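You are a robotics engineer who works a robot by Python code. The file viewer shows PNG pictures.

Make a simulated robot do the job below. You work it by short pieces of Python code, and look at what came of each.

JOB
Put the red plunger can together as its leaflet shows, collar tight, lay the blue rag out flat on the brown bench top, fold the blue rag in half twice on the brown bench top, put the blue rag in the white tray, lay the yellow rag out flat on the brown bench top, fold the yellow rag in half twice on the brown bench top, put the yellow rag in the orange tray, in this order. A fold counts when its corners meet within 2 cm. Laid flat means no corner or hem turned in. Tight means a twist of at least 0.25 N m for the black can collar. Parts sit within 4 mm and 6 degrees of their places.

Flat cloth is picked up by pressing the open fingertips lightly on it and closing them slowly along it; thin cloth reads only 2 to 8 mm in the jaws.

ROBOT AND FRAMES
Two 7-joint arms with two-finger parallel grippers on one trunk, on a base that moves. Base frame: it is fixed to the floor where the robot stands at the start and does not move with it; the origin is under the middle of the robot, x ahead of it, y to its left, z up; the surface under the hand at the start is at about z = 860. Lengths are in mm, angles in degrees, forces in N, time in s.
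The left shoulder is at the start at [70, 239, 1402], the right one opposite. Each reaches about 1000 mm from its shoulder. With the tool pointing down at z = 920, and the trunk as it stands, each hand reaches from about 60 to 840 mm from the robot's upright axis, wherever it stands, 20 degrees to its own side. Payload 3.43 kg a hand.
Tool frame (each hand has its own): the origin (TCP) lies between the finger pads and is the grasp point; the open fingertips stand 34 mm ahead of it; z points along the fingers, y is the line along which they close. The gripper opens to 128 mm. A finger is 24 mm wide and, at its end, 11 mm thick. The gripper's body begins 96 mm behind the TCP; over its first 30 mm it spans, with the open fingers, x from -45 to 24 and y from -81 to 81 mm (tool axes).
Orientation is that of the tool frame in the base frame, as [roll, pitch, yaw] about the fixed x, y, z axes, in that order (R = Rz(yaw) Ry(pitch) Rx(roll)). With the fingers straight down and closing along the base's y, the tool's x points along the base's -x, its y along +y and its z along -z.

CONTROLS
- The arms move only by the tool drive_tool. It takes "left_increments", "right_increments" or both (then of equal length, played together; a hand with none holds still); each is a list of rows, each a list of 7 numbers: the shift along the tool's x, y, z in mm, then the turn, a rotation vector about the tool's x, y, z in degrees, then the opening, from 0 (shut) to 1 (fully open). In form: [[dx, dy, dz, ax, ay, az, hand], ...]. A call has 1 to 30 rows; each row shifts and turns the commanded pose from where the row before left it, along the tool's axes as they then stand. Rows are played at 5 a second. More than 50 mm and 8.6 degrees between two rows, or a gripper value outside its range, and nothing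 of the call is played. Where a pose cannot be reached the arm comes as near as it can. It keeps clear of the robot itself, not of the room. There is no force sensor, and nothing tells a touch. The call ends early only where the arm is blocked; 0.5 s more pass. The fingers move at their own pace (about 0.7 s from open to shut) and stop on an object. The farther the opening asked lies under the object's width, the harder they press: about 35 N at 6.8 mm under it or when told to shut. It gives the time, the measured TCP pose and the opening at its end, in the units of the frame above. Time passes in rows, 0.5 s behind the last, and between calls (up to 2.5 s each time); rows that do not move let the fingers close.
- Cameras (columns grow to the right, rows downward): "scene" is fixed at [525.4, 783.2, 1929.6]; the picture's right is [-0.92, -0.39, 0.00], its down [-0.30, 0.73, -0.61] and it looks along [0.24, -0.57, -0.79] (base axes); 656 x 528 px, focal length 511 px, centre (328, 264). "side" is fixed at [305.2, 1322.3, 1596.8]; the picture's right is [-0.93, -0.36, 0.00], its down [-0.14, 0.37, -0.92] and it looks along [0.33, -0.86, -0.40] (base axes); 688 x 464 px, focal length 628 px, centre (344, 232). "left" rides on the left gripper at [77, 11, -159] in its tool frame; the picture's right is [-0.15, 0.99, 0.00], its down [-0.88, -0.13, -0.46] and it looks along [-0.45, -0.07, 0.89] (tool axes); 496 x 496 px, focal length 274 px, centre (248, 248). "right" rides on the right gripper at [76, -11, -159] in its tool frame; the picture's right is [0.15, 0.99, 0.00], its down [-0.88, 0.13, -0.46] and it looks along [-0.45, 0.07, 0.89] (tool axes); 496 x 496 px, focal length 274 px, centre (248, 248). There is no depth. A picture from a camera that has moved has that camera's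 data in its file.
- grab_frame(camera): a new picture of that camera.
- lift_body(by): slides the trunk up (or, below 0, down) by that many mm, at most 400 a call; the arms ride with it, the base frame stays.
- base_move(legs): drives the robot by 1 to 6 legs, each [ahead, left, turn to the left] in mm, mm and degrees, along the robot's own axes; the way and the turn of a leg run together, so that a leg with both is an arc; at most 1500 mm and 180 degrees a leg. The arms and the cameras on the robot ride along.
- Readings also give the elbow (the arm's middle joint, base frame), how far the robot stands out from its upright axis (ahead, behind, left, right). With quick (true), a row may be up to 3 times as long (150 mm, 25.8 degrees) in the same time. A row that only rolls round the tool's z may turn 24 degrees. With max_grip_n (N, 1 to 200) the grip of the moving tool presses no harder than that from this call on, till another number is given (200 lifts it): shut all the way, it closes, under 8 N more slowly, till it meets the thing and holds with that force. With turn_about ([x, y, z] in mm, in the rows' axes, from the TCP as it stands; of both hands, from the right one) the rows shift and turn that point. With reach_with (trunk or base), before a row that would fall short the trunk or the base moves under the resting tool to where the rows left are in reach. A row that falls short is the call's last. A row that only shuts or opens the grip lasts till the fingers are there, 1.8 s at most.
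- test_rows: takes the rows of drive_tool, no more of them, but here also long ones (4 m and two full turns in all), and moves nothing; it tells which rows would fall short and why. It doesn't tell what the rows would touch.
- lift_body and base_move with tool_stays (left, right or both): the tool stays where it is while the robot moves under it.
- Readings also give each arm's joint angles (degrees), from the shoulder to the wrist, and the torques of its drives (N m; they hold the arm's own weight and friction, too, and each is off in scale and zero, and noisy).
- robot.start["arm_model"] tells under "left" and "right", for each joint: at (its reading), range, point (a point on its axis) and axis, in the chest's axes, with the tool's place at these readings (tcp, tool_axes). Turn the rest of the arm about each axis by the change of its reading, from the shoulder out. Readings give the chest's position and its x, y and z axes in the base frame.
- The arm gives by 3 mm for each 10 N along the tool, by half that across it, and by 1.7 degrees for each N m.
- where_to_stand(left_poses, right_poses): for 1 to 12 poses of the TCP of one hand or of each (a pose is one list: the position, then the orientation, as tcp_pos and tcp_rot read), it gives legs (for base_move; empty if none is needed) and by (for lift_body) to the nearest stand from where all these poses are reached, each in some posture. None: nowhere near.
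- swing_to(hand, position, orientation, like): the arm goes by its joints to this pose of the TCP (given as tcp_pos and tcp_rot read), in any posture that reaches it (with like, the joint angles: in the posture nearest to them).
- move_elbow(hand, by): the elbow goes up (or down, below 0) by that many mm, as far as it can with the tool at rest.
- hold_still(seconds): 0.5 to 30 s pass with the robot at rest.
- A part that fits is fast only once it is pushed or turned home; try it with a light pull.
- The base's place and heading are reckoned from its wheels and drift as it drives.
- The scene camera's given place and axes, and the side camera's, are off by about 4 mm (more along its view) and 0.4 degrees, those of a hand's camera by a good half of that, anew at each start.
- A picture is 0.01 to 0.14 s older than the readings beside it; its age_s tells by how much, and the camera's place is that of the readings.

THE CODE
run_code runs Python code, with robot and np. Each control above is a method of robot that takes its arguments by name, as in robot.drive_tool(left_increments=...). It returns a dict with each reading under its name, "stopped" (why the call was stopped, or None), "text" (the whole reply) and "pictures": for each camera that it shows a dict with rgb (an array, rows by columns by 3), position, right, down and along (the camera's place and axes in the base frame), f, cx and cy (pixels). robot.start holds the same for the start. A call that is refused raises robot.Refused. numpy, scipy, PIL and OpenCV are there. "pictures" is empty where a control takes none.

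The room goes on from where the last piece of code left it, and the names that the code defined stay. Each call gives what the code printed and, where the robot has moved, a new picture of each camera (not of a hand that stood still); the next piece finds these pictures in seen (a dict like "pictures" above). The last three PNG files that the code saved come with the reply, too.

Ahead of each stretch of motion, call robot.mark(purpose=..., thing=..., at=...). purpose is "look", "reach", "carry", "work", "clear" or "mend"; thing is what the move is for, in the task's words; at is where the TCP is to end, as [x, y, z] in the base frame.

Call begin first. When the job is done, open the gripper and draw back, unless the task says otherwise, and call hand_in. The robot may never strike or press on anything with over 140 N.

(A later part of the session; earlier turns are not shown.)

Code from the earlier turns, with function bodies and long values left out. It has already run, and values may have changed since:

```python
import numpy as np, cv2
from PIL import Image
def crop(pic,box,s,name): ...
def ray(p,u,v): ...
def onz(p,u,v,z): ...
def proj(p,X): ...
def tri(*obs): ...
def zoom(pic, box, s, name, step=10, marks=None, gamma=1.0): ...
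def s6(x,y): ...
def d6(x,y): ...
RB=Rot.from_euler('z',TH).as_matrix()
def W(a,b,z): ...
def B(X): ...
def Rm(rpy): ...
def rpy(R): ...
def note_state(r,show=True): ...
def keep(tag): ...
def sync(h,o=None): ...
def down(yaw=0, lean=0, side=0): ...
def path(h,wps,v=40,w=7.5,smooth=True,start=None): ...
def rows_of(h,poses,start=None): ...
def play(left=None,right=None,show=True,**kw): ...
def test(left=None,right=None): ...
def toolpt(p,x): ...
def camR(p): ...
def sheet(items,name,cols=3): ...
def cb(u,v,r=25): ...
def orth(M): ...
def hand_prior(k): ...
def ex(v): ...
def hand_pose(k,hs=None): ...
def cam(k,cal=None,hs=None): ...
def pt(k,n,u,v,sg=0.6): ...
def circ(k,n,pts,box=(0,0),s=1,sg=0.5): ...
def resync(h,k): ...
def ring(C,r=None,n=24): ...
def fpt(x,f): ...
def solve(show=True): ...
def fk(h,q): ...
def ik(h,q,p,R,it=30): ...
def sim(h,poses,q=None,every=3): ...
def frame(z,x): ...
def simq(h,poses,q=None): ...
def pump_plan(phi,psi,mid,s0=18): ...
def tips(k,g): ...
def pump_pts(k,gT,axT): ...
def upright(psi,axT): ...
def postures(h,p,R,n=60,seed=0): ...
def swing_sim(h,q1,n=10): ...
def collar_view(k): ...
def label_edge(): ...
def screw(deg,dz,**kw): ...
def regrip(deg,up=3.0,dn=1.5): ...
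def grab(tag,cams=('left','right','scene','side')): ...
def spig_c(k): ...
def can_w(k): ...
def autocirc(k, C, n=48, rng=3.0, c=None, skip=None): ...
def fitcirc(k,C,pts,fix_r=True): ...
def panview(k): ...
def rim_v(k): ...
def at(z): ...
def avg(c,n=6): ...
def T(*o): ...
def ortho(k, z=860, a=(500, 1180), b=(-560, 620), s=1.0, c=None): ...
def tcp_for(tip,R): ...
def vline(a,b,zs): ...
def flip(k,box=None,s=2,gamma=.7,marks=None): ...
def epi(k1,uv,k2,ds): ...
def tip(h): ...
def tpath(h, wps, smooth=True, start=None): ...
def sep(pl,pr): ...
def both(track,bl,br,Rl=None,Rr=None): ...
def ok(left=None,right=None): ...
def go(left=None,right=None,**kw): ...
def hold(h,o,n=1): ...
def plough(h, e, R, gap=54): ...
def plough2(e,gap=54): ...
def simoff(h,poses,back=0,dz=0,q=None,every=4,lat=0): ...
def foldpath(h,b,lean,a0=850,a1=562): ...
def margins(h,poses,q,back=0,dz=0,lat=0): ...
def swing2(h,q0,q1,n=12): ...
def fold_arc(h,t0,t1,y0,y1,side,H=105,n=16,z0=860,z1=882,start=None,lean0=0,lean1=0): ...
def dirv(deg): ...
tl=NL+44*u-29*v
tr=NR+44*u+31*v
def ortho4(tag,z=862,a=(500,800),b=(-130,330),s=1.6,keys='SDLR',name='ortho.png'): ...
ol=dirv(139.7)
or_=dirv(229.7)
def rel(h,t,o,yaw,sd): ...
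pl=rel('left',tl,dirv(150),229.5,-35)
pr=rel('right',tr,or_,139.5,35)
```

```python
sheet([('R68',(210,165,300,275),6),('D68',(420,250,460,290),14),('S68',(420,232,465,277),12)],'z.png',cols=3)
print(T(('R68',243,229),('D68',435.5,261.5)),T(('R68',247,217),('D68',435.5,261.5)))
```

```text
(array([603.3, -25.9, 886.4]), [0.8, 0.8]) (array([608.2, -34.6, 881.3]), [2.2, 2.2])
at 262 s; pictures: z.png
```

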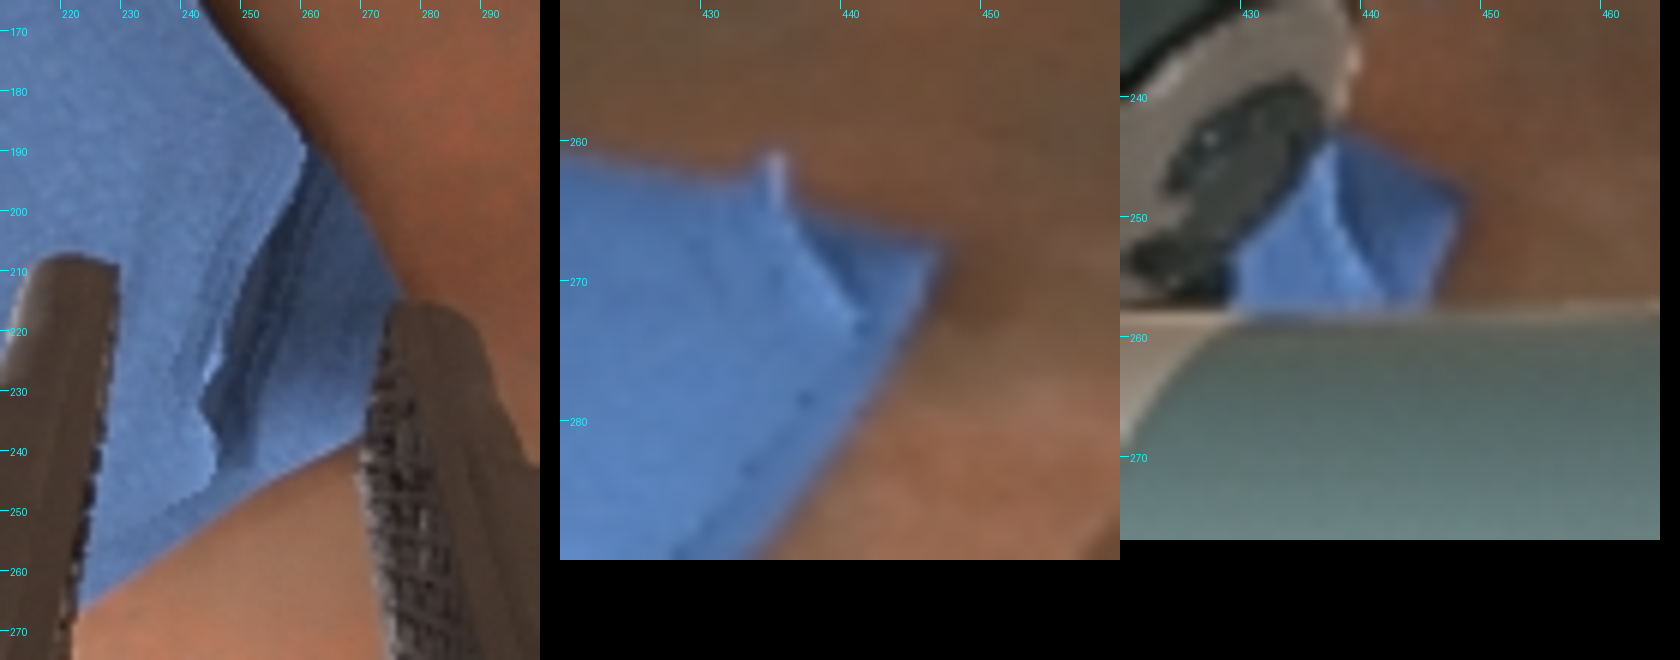

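```python
o=dirv(228);hc=np.array([601,-33.])
robot.mark(purpose='work',thing='blue rag, smooth the right corner of the first fold',at=[float(x) for x in W(*(hc+32*o),897)])
def stroke(h,hc,o,gap,zs,back=16,end=17,up=(8,45)):
    P=lambda s:hc+(s+gap/2)*o
    return tpath(h,[dict(t=(*P(-back),zs+28),n=2),dict(t=(*P(-back),zs+6),n=2),dict(t=(*P(0),zs+5),n=2),dict(t=(*P(end-3),zs+2),n=2),dict(t=(*P(end),zs-3),n=2),dict(t=(*P(end),zs-3),n=1),dict(t=(*P(end-up[0]),zs+up[1]),n=3)])
go(right=stroke('right',hc,o,32,865,up=(30,55)))
grab(69);ortho4(69,keys='DR')
sheet([('R69',(190,150,300,275),6),('D69',(420,250,460,290),14),('L69',(190,170,300,280),6)],'z.png',cols=3)
```

```text
t 265.8 stopped None
  left [618.4, 133.0, 959.1] bench [588.  233.2 959.1] [179.8, -0.2, 40.3] gap 31.9 q [79.1, 25.0, -118.8, 131.8, 58.9, -73.3, -15.8] elb [ 689.  534. 1312.]
  right [584.4, -133.9, 954.8] bench [598.5 -35.6 954.8] [179.8, 0.0, -50.1] gap 31.8 q [73.5, 40.6, -112.8, 133.4, 57.0, -76.0, -40.1] elb [ 622. -356. 1293.]
  err right [-0.5 -0.4  0.8] [-0.15  0.13 -0.1 ] tq [21.02, 3.01, 6.78, 4.13, -0.02, 0.14, -0.07]
at 266 s; pictures: scene, right, side, ortho.png, z.png
```

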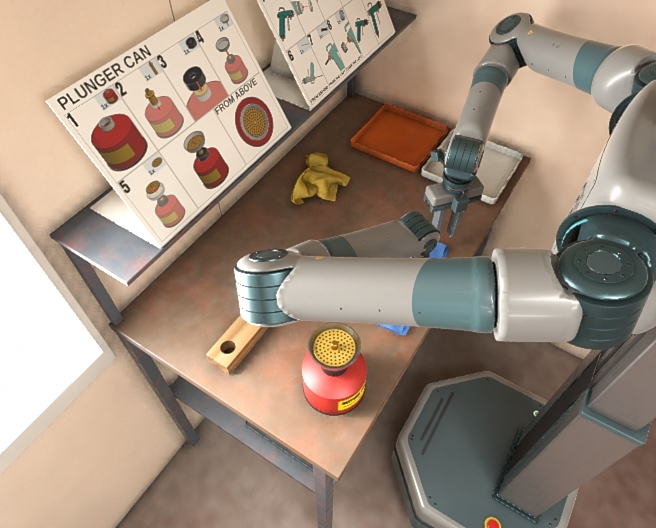

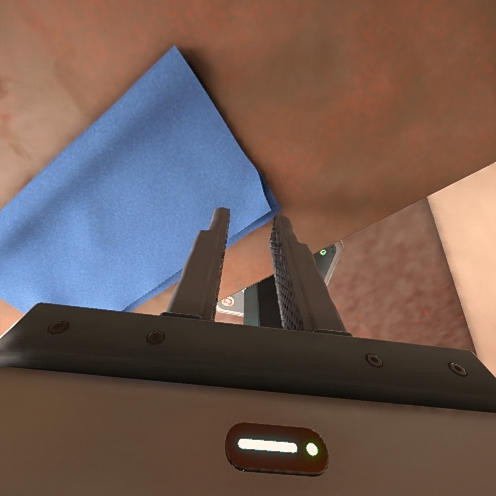

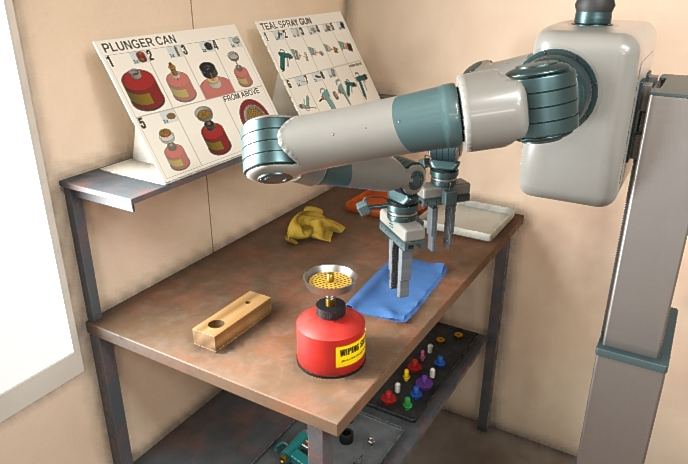

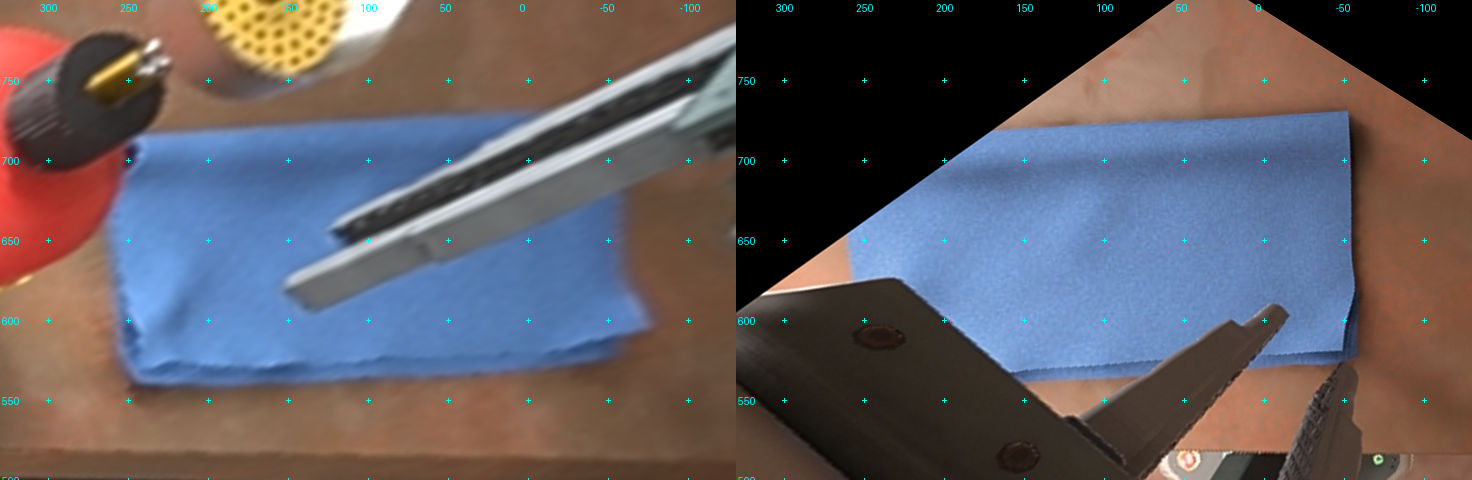

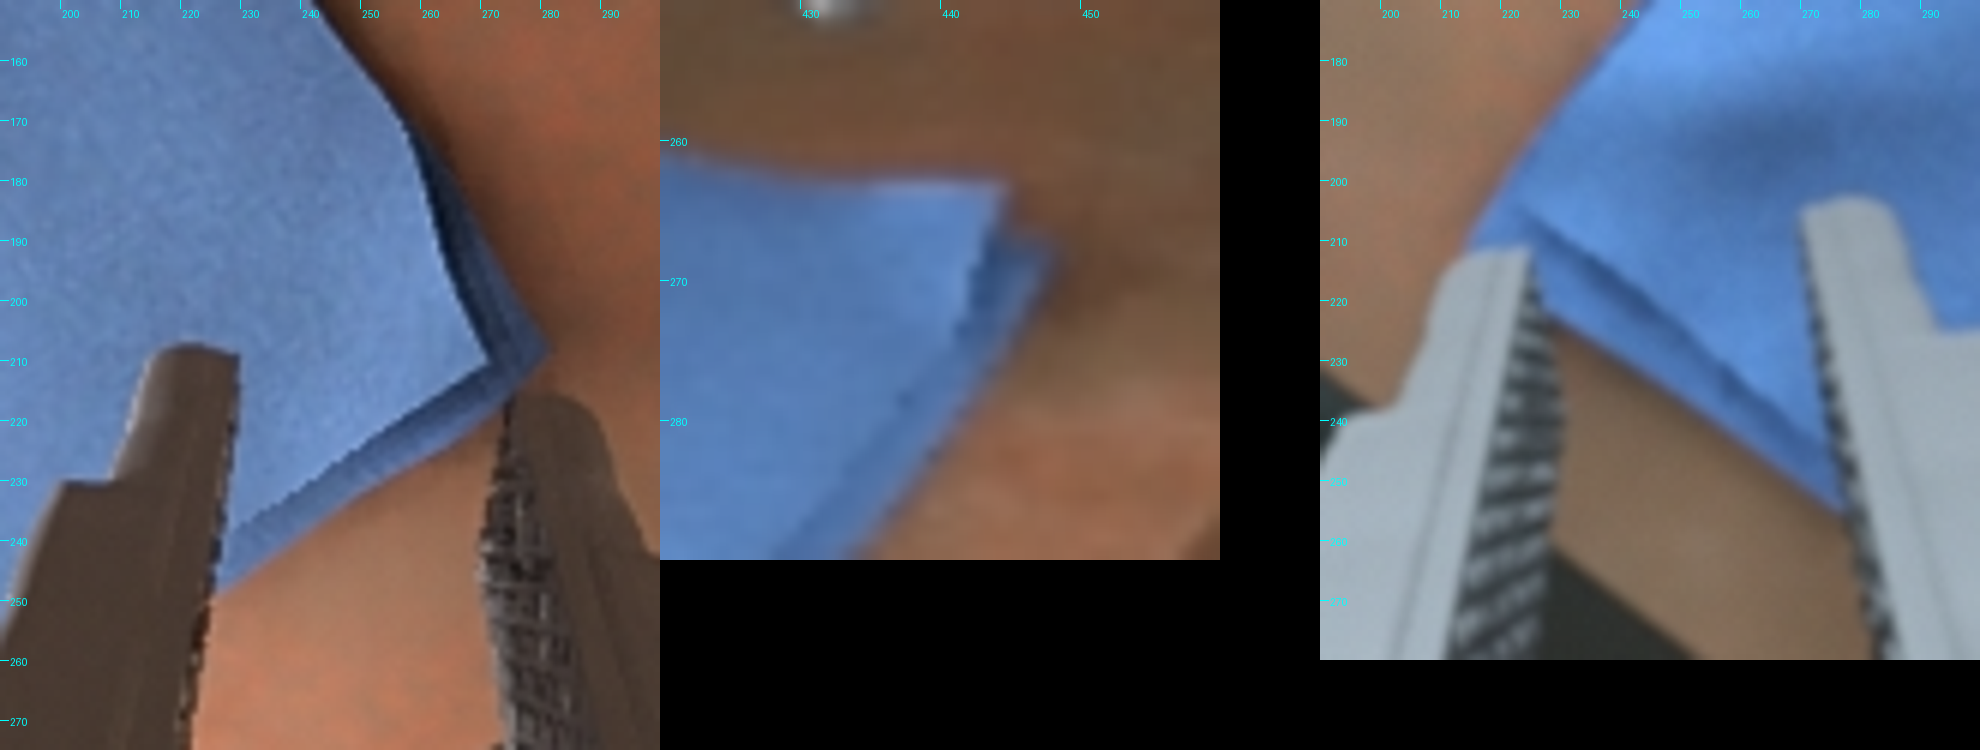

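```python
rt=T(('R69',271.5,210.5),('D69',444.7,263));rb=T(('R69',281.5,208.5),('D69',448.3,267.3));print(rt,rb,np.linalg.norm(rt[0]-rb[0]))
sheet([('D69',(380,300,425,335),16),('S69',(380,315,425,345),16)],'z.png',cols=2)
for z in (862,868,874,880): print(z,B(onz(cam('L69'),221.5,203,z)),proj(cam('D69'),onz(cam('L69'),221.5,203,z)).round(1))
print(B(onz(cam('L69'),213.5,212,866)))
print('fold ends',B(onz(cam('L69'),329,55,864)),B(onz(cam('R69'),175,45,864)))
```

```text
(array([586. , -50.2, 876.2]), [0.1, 0.1]) (array([577.9, -57.7, 862.4]), [0.1, 0.1]) 17.672011770027833
862 [568.  250.8 862. ] [401.9 322.5]
868 [569.8 251.6 868. ] [401.1 320.1]
874 [571.6 252.4 874. ] [400.3 317.7]
880 [573.4 253.2 880. ] [399.5 315.3]
[557.1 251.5 866. ]
fold ends [714.3 262.6 864. ] [730.3 -52.6 864. ]
at 266 s; pictures: z.png
```

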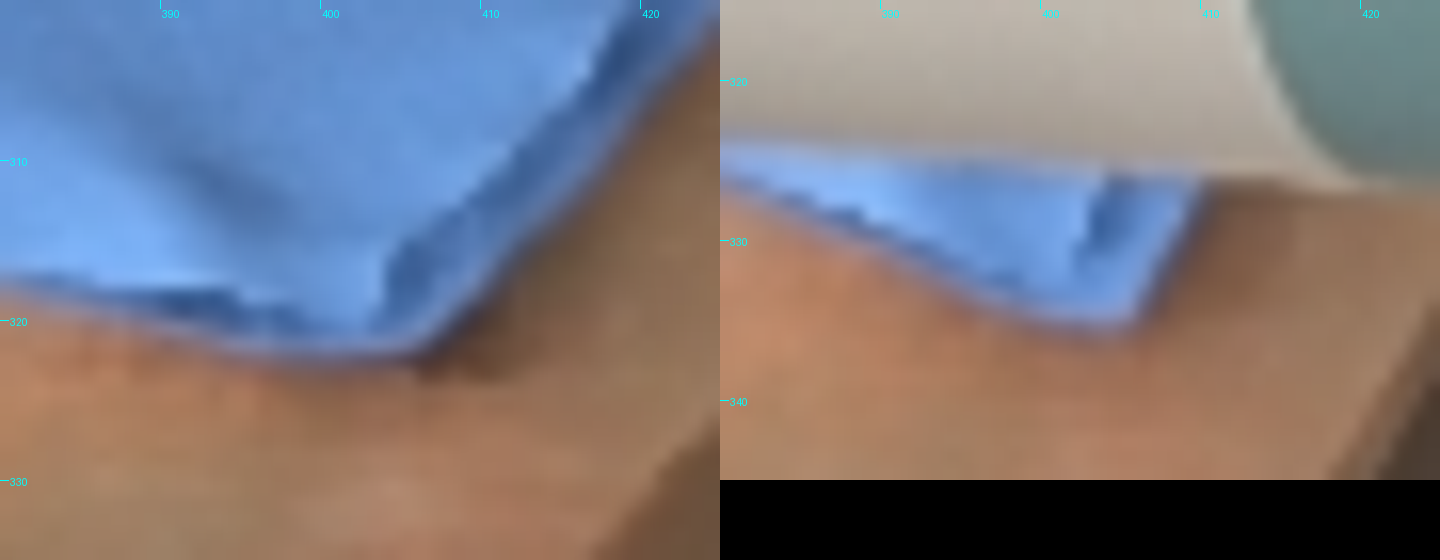

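```python
al=np.array([569.5,251.5])-38*dirv(139.5);ar=np.array([584,-52.])-38*dirv(229.5)
robot.mark(purpose='work',thing='blue rag, bring the corners of the first fold together',at=[float(x) for x in W(*(al+[-10,0]),896)])
def nudge(h,a,d,z=862.5,up=915):
    a=np.array(a,float)
    return tpath(h,[dict(t=(*a,876),n=3),dict(t=(*a,z),n=2),dict(t=(*a,z),n=1),dict(t=(*(a+d),z),n=2),dict(t=(*(a+d),z),n=1),dict(t=(*(a+d),up),n=3)])
go(nudge('left',al,np.array([-11,0])),nudge('right',ar,np.array([-8,-3])))
grab(70);ortho4(70,keys='LR')
sheet([('R70',(210,130,320,255),6),('D70',(420,250,460,290),14),('L70',(170,140,280,250),6)],'z.png',cols=3)
```

```text
t 269.0 stopped None
  left [616.1, 127.0, 949.2] bench [586.7 226.9 949.2] [179.8, -0.2, 40.3] gap 31.9 q [77.9, 23.8, -119.2, 130.4, 57.8, -73.0, -15.5] elb [ 689.  527. 1302.]
  right [588.3, -125.3, 948.5] bench [600.9 -26.5 948.5] [179.8, 0.0, -50.1] gap 31.8 q [72.9, 39.2, -112.6, 132.2, 56.8, -75.9, -39.6] elb [ 625. -347. 1289.]
  err left [-0.7  0.1  0.2] [ 0.02 -0.28  0.3 ] tq [14.75, 1.39, 10.48, 4.51, 0.06, -0.22, -0.2]
  err right [ 0.2 -0.4 -0.5] [-0.15  0.13 -0.1 ] tq [21.19, 3.14, 6.76, 3.78, 0.03, 0.22, -0.08]
at 269 s; pictures: scene, right, left, side, ortho.png, z.png
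```

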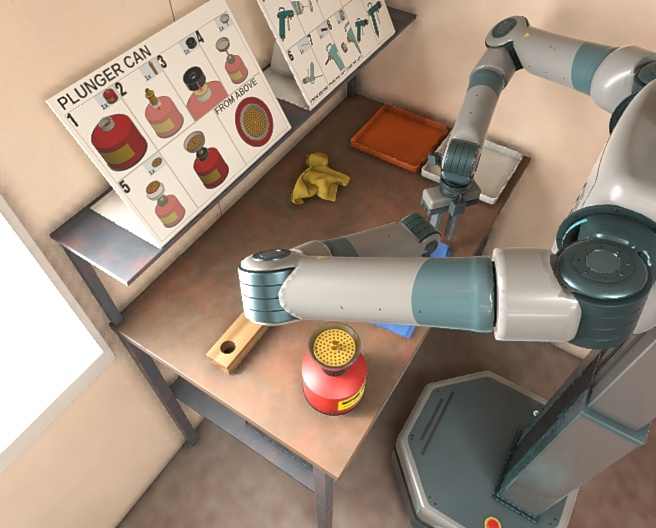

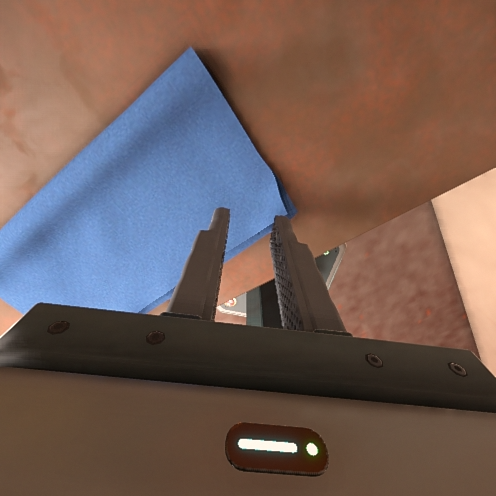

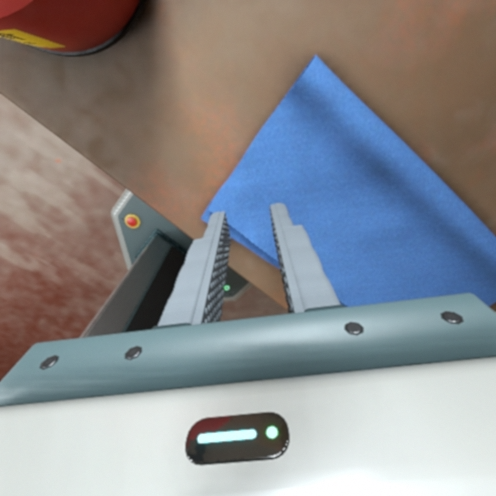

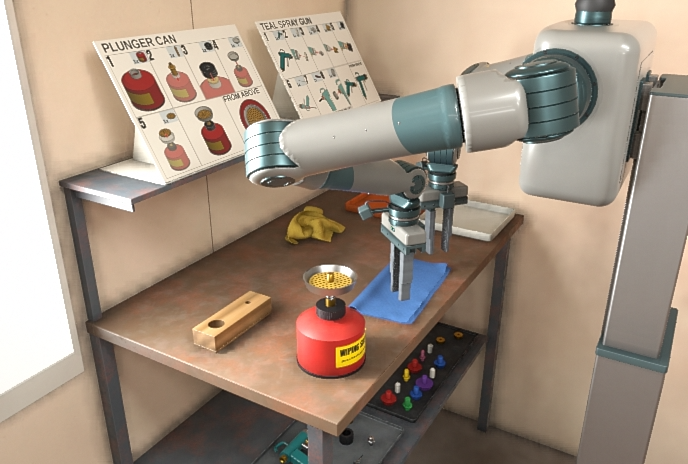

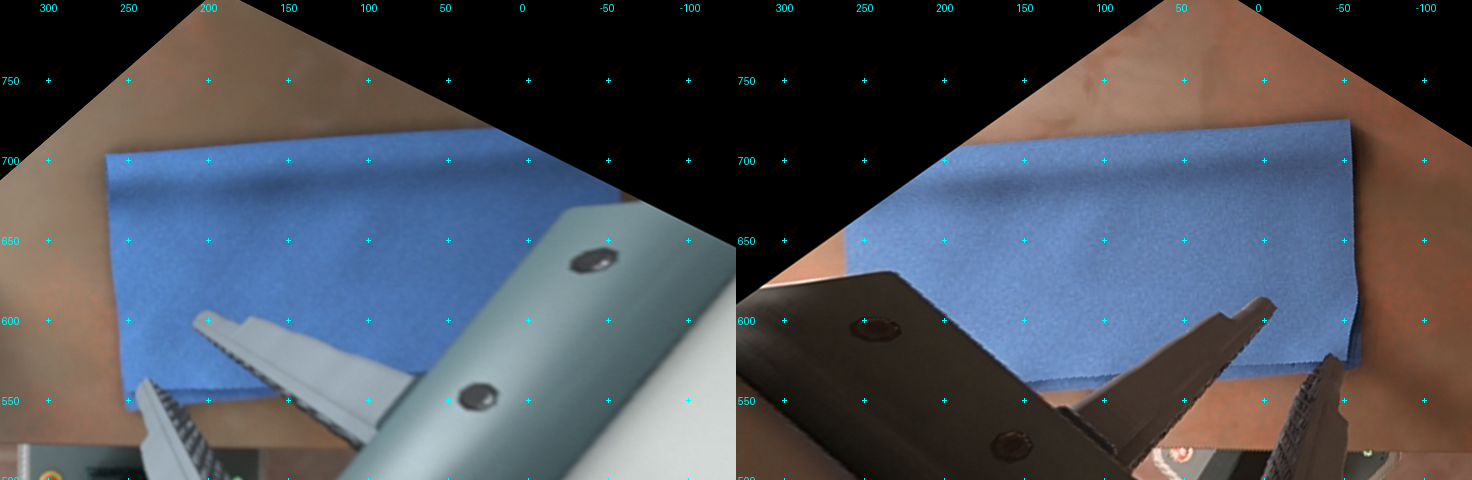

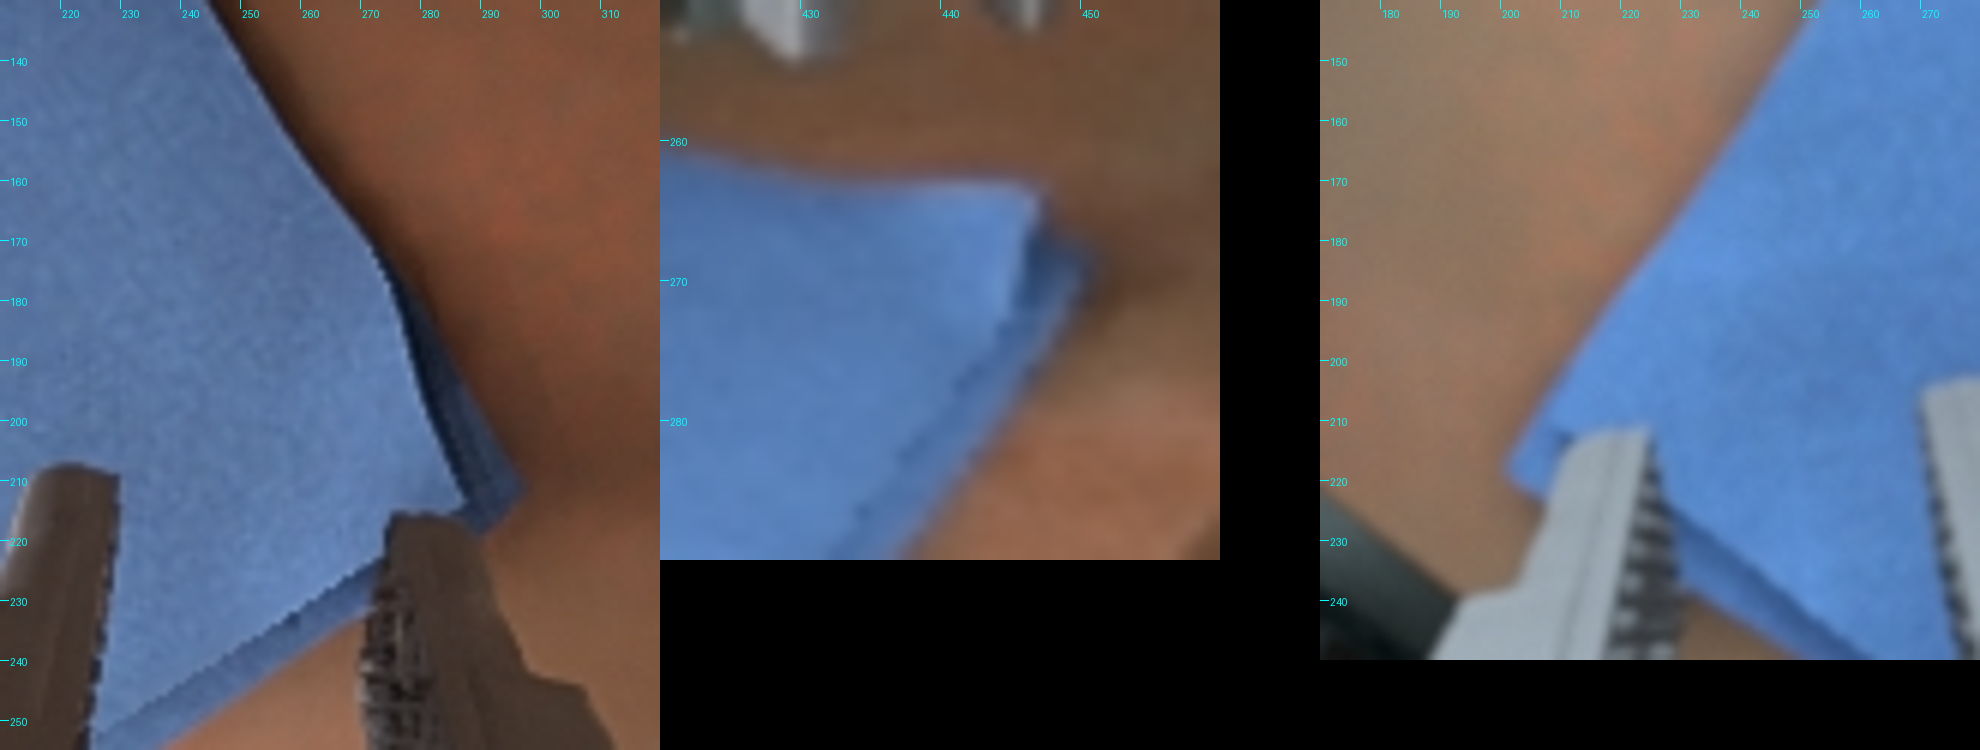

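```python
from scipy.spatial import cKDTree
def hand_pts(p,R,o):
    P=[]
    g=o*64
    for z in np.linspace(-96,34,14):
        for x in(-12,12):
            for y in(g,g+18,-g,-g-18): P.append((x,y,z))
    for z in np.linspace(-170,-96,6):
        for x in np.linspace(-45,30,7):
            for y in np.linspace(-81,81,13): P.append((x,y,z))
    for z in np.linspace(-290,-170,9):
        for t in np.linspace(0,6.28,20): P.append((57*np.cos(t),57*np.sin(t),z))
    for z in(-200,-175,-145):
        for x in np.linspace(30,115,7):
            for y in np.linspace(-40,40,7): P.append((x,y,z))
    return np.array(P)@R.T+p
def clear(pl,pr):
    n=max(len(pl),len(pr));pl=list(pl)+[pl[-1]]*(n-len(pl));pr=list(pr)+[pr[-1]]*(n-len(pr))
    return [int(cKDTree(hand_pts(*a)).query(hand_pts(*b))[0].min()) for a,b in zip(pl,pr)]
def can_clear(ps):
    out=[]
    for q in ps:
        P=hand_pts(*q)@RB;r=np.hypot(P[:,0]-636,P[:,1]-444);rad=np.where(P[:,2]<985,68,53)
        out.append(int(np.hypot(np.maximum(r-rad,0),np.maximum(P[:,2]-1047,0)).min()))
    return out
u=dirv(4.5);v=dirv(94.5)
Tl=np.array([555,251.3]);FLe=np.array([703,264.]);FRe=np.array([725,-53.]);Tr=np.array([578,-53.])
n0=Tl-26*dirv(139.5)+5*dirv(49.5);n1=n0-19*dirv(139.5)
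f0=FLe-22*u-18*v;f1=f0-18*v
al=tpath('left',[dict(t=(*n0,900),R=down(229.5,-12),o=.33,n=6),dict(t=(*n0,885),n=4)])
ar=tpath('right',[dict(t=(680,60,935),R=down(165,10),n=4),dict(t=(*f0,900),R=down(184.5,22),o=.31,n=5),dict(t=(*f0,888),n=1)])
print(clear(al,ar),can_clear(al));print(simq('left',al)[1:],simq('right',ar)[1:])
nt=Tr+30*u+34*v;ft=FRe-22*u+40*v
sl=tpath('left',[dict(t=(*n1,865),o=0,n=2)],start=al[-1]);sr=tpath('right',[dict(t=(*f1,867),o=0,n=2)],start=ar[-1])
fl=fold_arc('left',n1,nt,229.5,139.5,28,H=100,n=18,z0=865,z1=890,start=sl[-1],lean0=-12,lean1=-5)
fr=fold_arc('right',f1,ft,184.5,184.5,35,H=100,n=18,z0=867,z1=892,start=sr[-1],lean0=22,lean1=22)
print(sep(fl,fr));print(clear(sl+fl,sr+fr),can_clear(sl+fl))
sim('left',al+sl+fl,every=5);sim('right',ar+sr+fr,every=5)
test(al+sl+fl,ar+sr+fr)
```

```text
[64, 50, 50, 51, 42, 38, 38, 38, 43, 48, 49] [70, 74, 77, 81, 85, 89, 90, 88, 86, 85, 84]
(np.float64(0.09719780740245781), array([ 92.,  39.,  23.,  13., 106.,  30., 156.])) (np.float64(0.04025807450778181), array([90., 20., 35., 14., 65., 38., 61.]))
[91, 91, 91, 91, 92, 92, 92, 92, 93, 93, 93, 93, 94, 94, 94, 94, 94, 94]
[46, 41, 38, 38, 35, 32, 30, 29, 28, 26, 27, 28, 32, 33, 35, 39, 43, 49, 57, 64, 64] [84, 84, 85, 95, 108, 126, 147, 157, 172, 192, 214, 237, 260, 281, 297, 310, 323, 335, 346, 356, 367]
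0 tcp [586. 227. 948.] q [  78.   24. -120.  130.   58.  -73.  -16.] elb [ 691.  522. 1302.] wr [ 584.  224. 1184.] e 0.0
5 tcp [575. 232. 935.] q [  76.   17. -123.  131.   53.  -84.   -6.] elb [ 700.  476. 1282.] wr [ 545.  198. 1166.] e 0.0
10 tcp [573. 233. 918.] q [  74.   16. -124.  129.   51.  -84.   -6.] elb [ 697.  471. 1270.] wr [ 542.  196. 1149.] e 0.0
15 tcp [588. 206. 927.] q [  76.   13. -123.  127.   53.  -83.  -12.] elb [ 706.  449. 1284.] wr [ 554.  174. 1158.] e 0.0
20 tcp [592. 137. 999.] q [  86.    4. -119.  127.   66.  -79.  -35.] elb [ 726.  377. 1360.] wr [ 559.  112. 1231.] e 0.0
25 tcp [596.  44. 997.] q [  88.  -13. -118.  110.   77.  -82.  -65.] elb [ 709.  255. 1371.] wr [ 555.   -8. 1224.] e 0.0
30 tcp [593. -20. 934.] q [  73.  -22. -119.   94.   64.  -95.  -94.] elb [ 662.  190. 1271.] wr [ 513.  -86. 1145.] e 0.3
31 tcp [593. -27. 920.] q [  66.  -22. -117.   90.   58. -101.  -98.] elb [ 646.  190. 1234.] wr [ 507. -100. 1127.] e 0.2
0 tcp [611. -16. 952.] q [  74.   38. -112.  130.   60.  -74.  -45.] elb [ 635. -339. 1291.] wr [ 616.  -18. 1187.] e 0.0
5 tcp [689. 114. 958.] q [  78.   18. -109.  102.   88.  -70.  -88.] elb [ 701. -206. 1306.] wr [ 744.  107. 1187.] e 0.0
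10 tcp [695. 245. 920.] q [  72.   -3. -107.   73.   98.  -77. -111.] elb [ 698.  -52. 1260.] wr [ 783.  252. 1138.] e 0.0
15 tcp [698. 212. 927.] q [  73.    2. -107.   78.   98.  -77. -110.] elb [ 704.  -85. 1268.] wr [ 786.  219. 1146.] e 0.3
20 tcp [702. 140. 999.] q [  79.   15. -104.   93.  101.  -77. -109.] elb [ 708. -185. 1313.] wr [ 792.  128. 1217.] e 0.0
25 tcp [708.  44. 997.] q [  75.   34. -100.  100.  103.  -69. -121.] elb [ 654. -314. 1300.] wr [ 798.  -24. 1204.] e 0.0
30 tcp [712. -26. 932.] q [  64.   44.  -95.   93.  110.  -62. -143.] elb [ 589. -376. 1252.] wr [ 796. -145. 1117.] e 0.0
31 tcp [712. -34. 918.] q [  61.   45.  -94.   91.  113.  -61. -147.] elb [ 580. -380. 1242.] wr [ 795. -163. 1097.] e 0.0
32 rows: every row is in reach
at 269 s; pictures: scene, side
```

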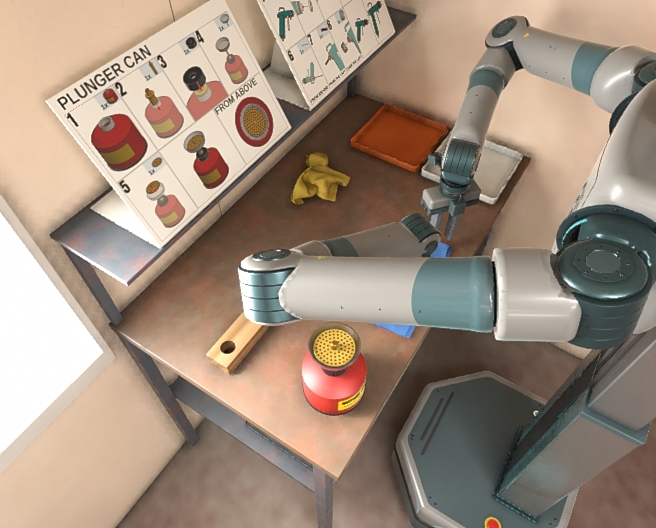

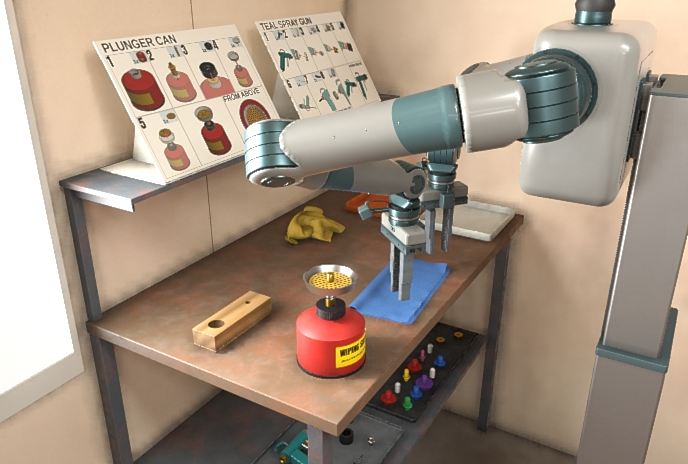

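```python
robot.mark(purpose='reach',thing='left end of the once-folded blue rag',at=[float(x) for x in al[-1][0]])
go(al,ar);grab(71)
sheet([('L71',(170,140,330,300),4),('R71',(170,140,330,300),4)],'z.png',cols=2)
```

```text
t 272.5 stopped None
  left [604.2, 134.7, 916.8] bench [573.7 232.6 916.8] [-180.0, -12.1, 40.1] gap 42.0 q [74.0, 15.6, -123.7, 129.5, 51.2, -85.3, -5.3] elb [ 696.  468. 1269.]
  right [725.2, 129.3, 920.2] bench [693.9 247.2 920.2] [179.9, 22.0, -5.1] gap 39.9 q [71.5, -1.8, -105.5, 74.6, 96.9, -77.5, -109.3] elb [ 698.  -53. 1259.]
  err left [ 0.3 -0.3 -1.5] [ 0.08 -0.06  0.1 ] tq [13.83, 0.53, 9.9, 5.08, 0.05, -0.5, -0.13]
  err right [-1.3  1.9  0.7] [-0.09 -0.01 -0.06] tq [28.02, -3.21, 8.8, 1.73, 0.25, 0.0, -0.12]
at 273 s; pictures: scene, right, left, side, z.png
```

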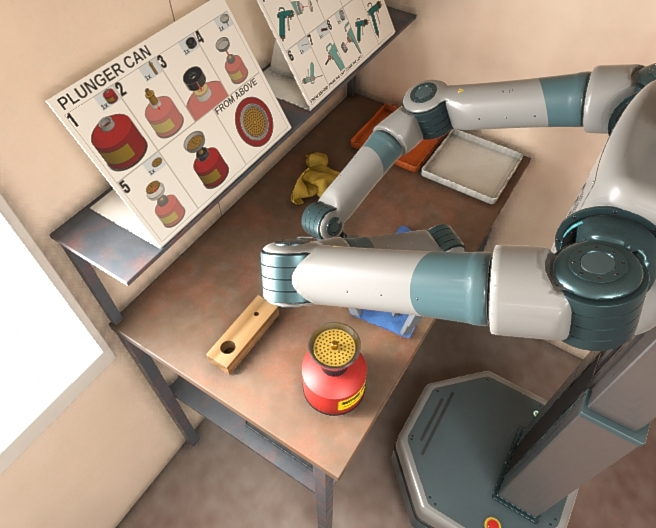

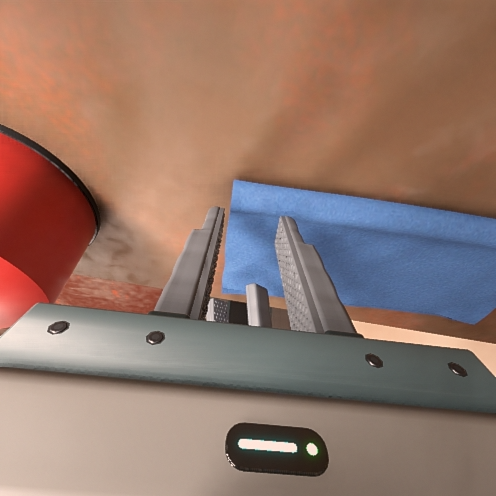

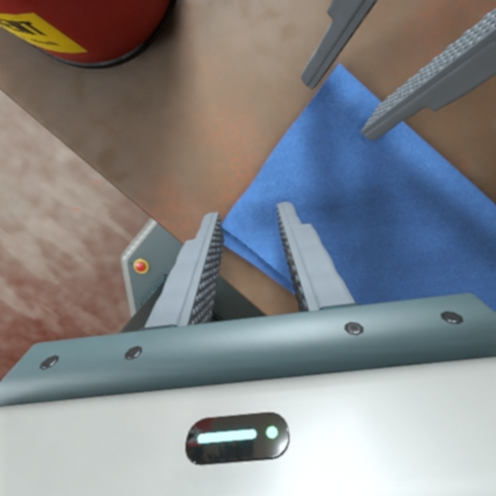

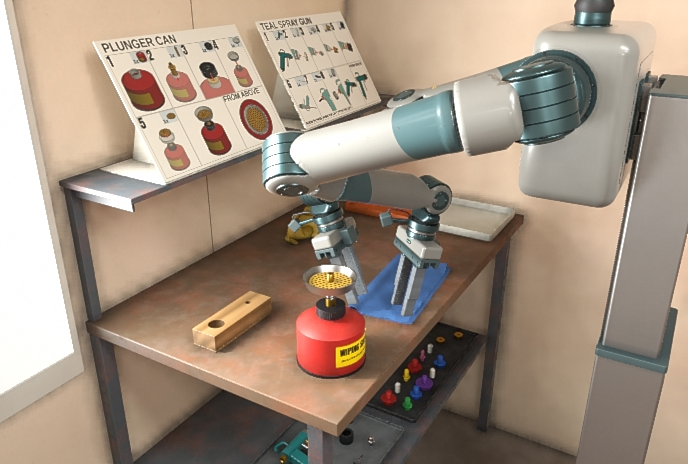

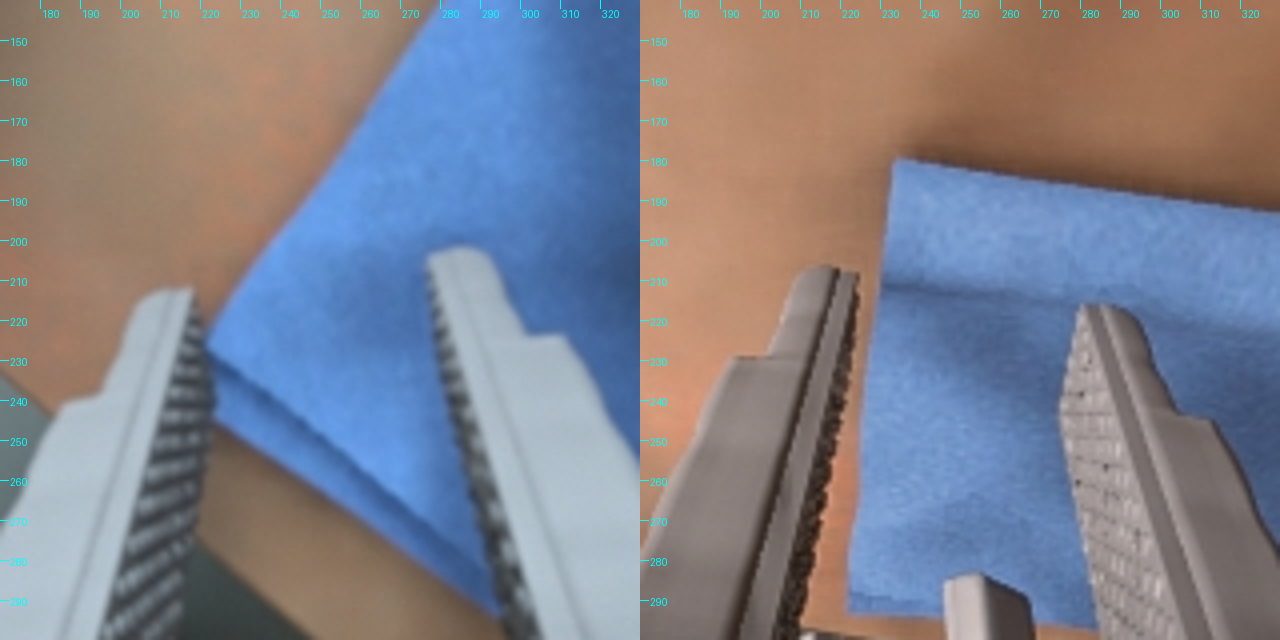

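```python
f0b=f0-6*v;f1=f0b-16*v
go(tpath('left',[dict(t=(*n0,863.3),n=3)]),tpath('right',[dict(t=(*f0b,865),o=.29,n=3)]))
go(tpath('left',[dict(t=(*n1,863.3),o=0,n=7)],smooth=False),tpath('right',[dict(t=(*f1,865),o=0,n=7)],smooth=False))
grab(72)
sheet([('L72',(170,40,400,320),3),('R72',(170,120,400,340),3)],'z.png',cols=2);ortho4(72,keys='SD')
```

```text
t 273.8 stopped None
  left [602.9, 134.2, 897.4] bench [572.5 231.9 897.4] [179.9, -12.1, 40.1] gap 42.0 q [72.0, 15.3, -124.9, 127.1, 48.9, -84.3, -5.9] elb [ 690.  467. 1252.]
  right [725.3, 122.2, 898.7] bench [695.2 240.2 898.7] [-179.8, 22.1, -5.1] gap 36.7 q [69.5, -1.7, -106.0, 72.4, 95.8, -76.8, -111.3] elb [ 688.  -55. 1243.]
  err left [-0.9 -1.   0.8] [ 0.01 -0.14  0.08] tq [12.73, 1.42, 8.35, 4.74, -0.02, 0.09, -0.22]
  err right [-0.5  0.9  2.2] [ 0.18  0.11 -0.18] tq [25.04, -2.43, 6.99, 0.98, -0.3, 0.27, 0.04]
t 275.7 stopped None
  left [615.1, 120.7, 897.7] bench [586.7 220.6 897.7] [-180.0, -12.1, 40.2] gap 2.1 q [72.7, 14.5, -123.7, 124.4, 50.8, -83.1, -8.0] elb [ 694.  459. 1259.]
  right [723.4, 106.3, 898.1] bench [695.9 224.2 898.1] [-179.8, 22.3, -5.0] gap 2.4 q [70.0, 0.3, -106.7, 74.2, 96.3, -76.1, -111.6] elb [ 693.  -69. 1245.]
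  err left [-1.1  0.1  1.1] [ 0.08 -0.06  0.2 ] tq [12.96, 0.34, 8.45, 4.1, -0.14, 0.11, -0.14]
  err right [-1.   0.8  1.6] [ 0.16  0.31 -0.08] tq [26.0, -1.92, 5.89, 0.51, -0.48, 0.29, 0.01]
at 276 s; pictures: scene, right, left, side, z.png, ortho.png
```

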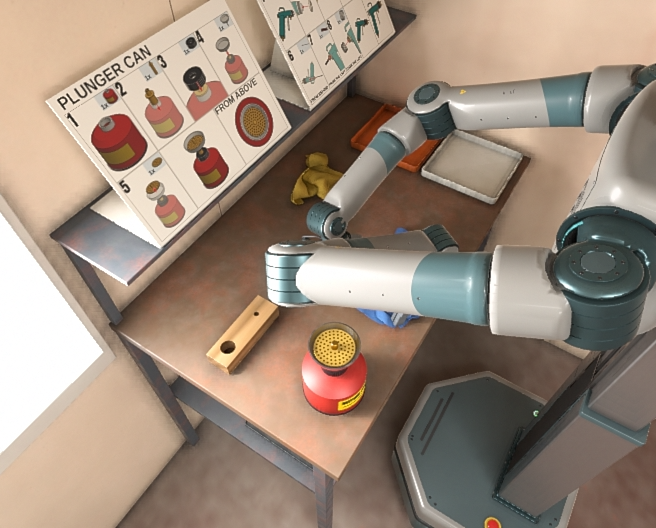

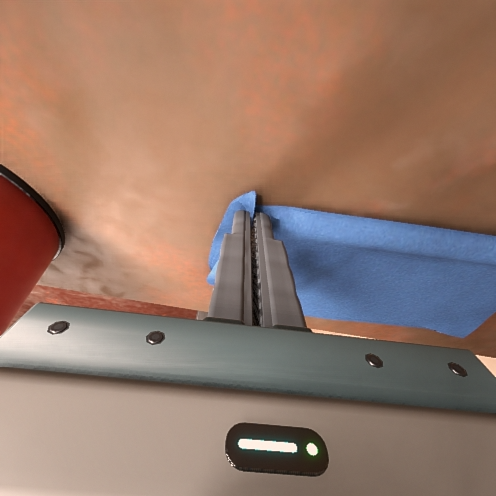

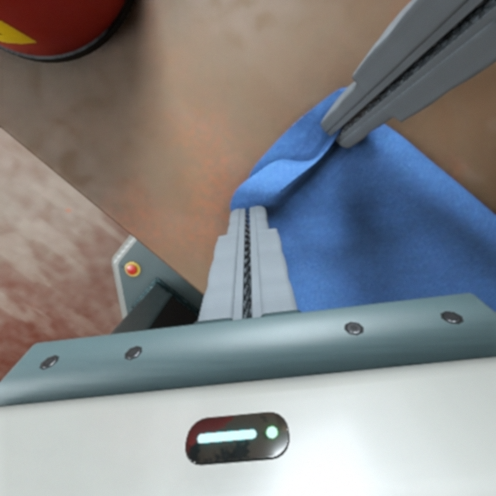

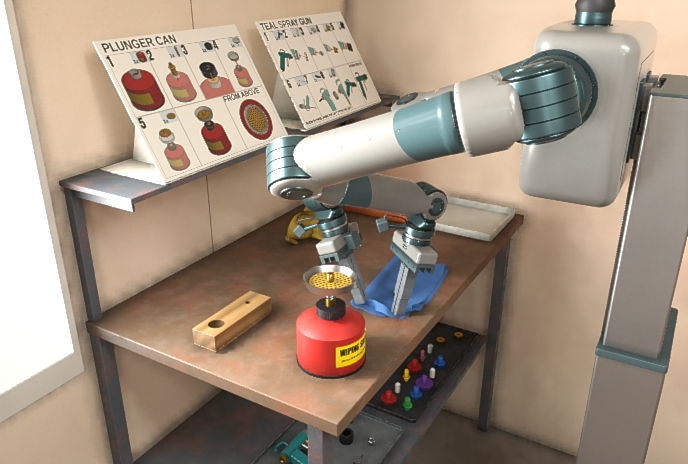

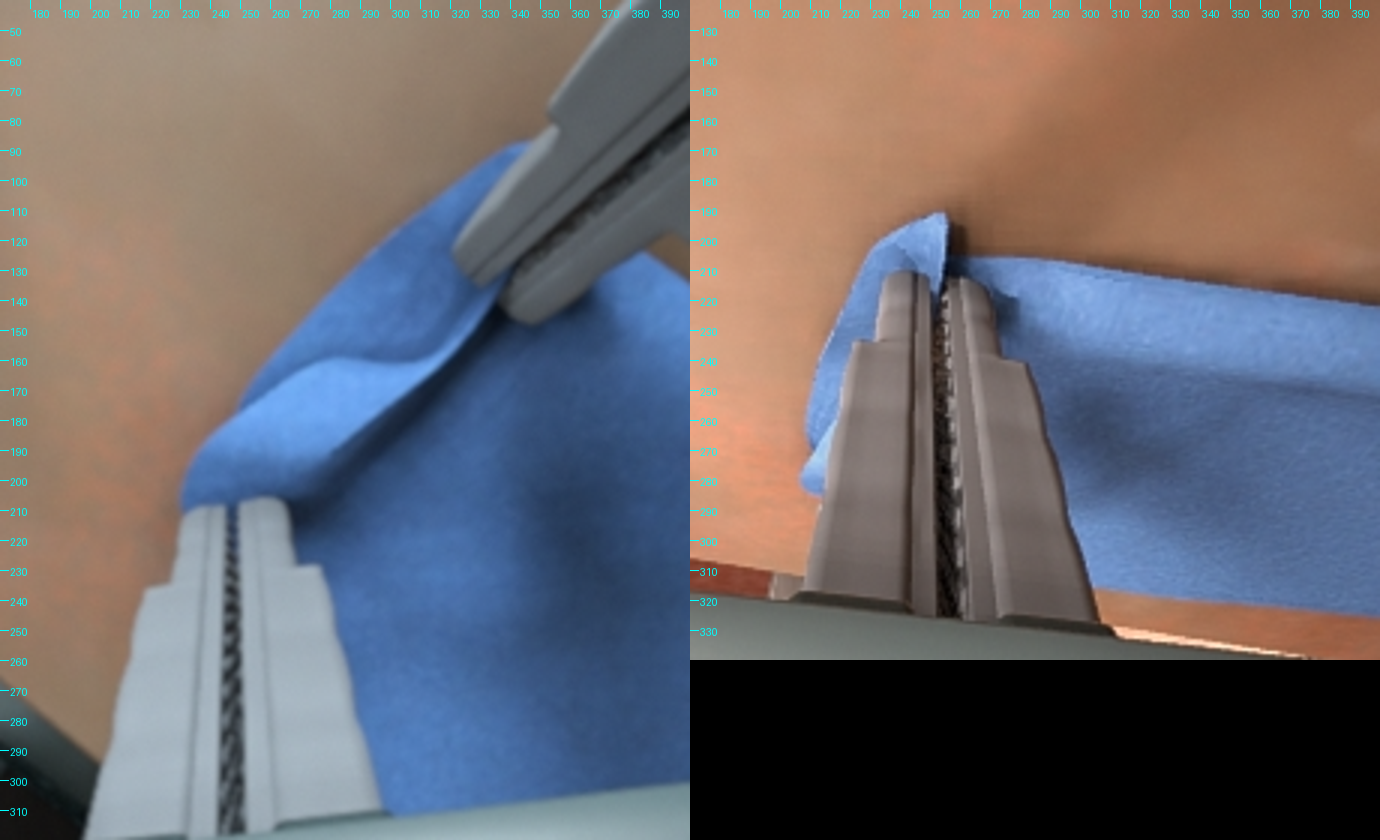

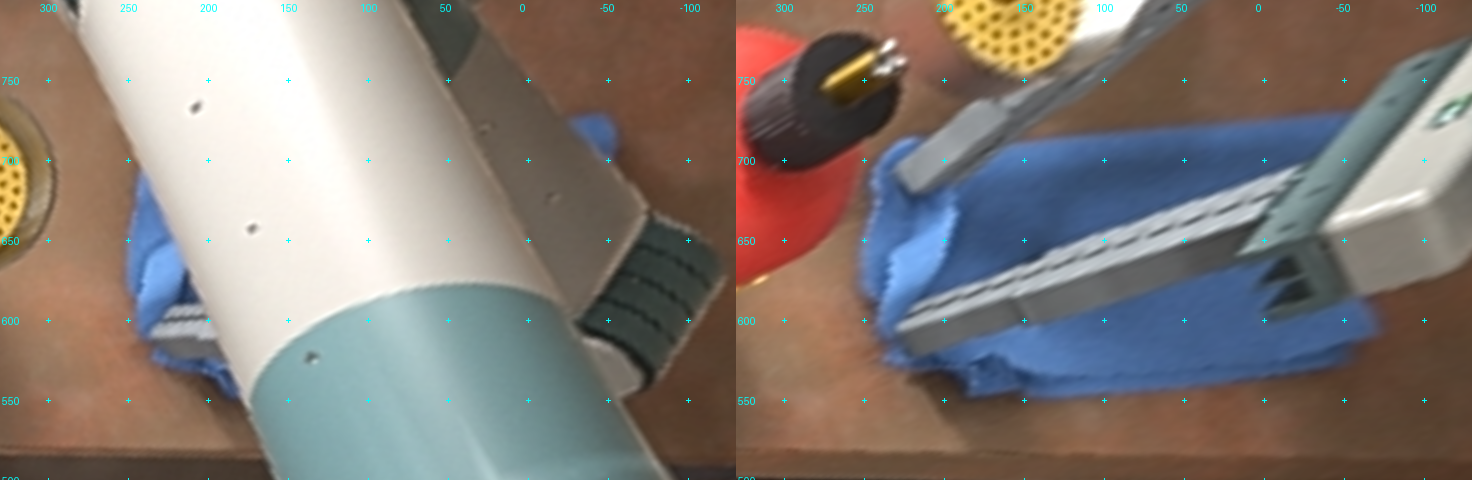

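```python
nt=Tr+31*u+34*v;ft=FRe-24*u+42*v
fl=fold_arc('left',n1,nt,229.5,139.5,28,H=100,n=18,z0=865,z1=890,lean0=-12,lean1=-5)
fr=fold_arc('right',f1,ft,184.5,184.5,35,H=100,n=18,z0=867,z1=892,lean0=22,lean1=22)
print(sep(fl,fr),clear(fl,fr))
robot.mark(purpose='work',thing='blue rag, second fold',at=[float(x) for x in fl[-1][0]])
go(fl[:6],fr[:6]);grab(73)
sheet([('D73',(330,240,460,335),6),('S73',(330,270,440,345),6)],'z.png',cols=2)
```

```text
[91, 91, 91, 91, 91, 91, 91, 91, 91, 91, 91, 91, 91, 91, 91, 91, 91, 91] [38, 34, 32, 30, 29, 27, 25, 25, 27, 31, 31, 33, 37, 40, 46, 54, 61, 61]
t 277.7 stopped None
  left [608.8, 53.0, 987.3] bench [591.7 152.8 987.3] [-178.6, -9.8, 11.6] gap 1.8 q [84.5, 6.2, -119.2, 128.9, 62.0, -80.3, -29.2] elb [ 724.  399. 1342.]
  right [716.3, 38.1, 987.4] bench [700.2 155.8 987.4] [-178.3, 22.2, -4.8] gap 2.4 q [78.0, 12.2, -103.6, 91.6, 99.6, -78.6, -107.3] elb [ 707. -160. 1306.]
  err left [ 0.4 -1.6 -0. ] [ 0.06  0.02 -0.06] tq [14.88, 1.24, 10.5, 4.15, -0.02, -0.27, -0.11]
  err right [-0.6  0.1  0.1] [0.01 0.2  0.19] tq [28.6, 0.81, 9.71, 1.64, 0.11, 0.1, 0.03]
at 278 s; pictures: scene, right, left, side, z.png
```

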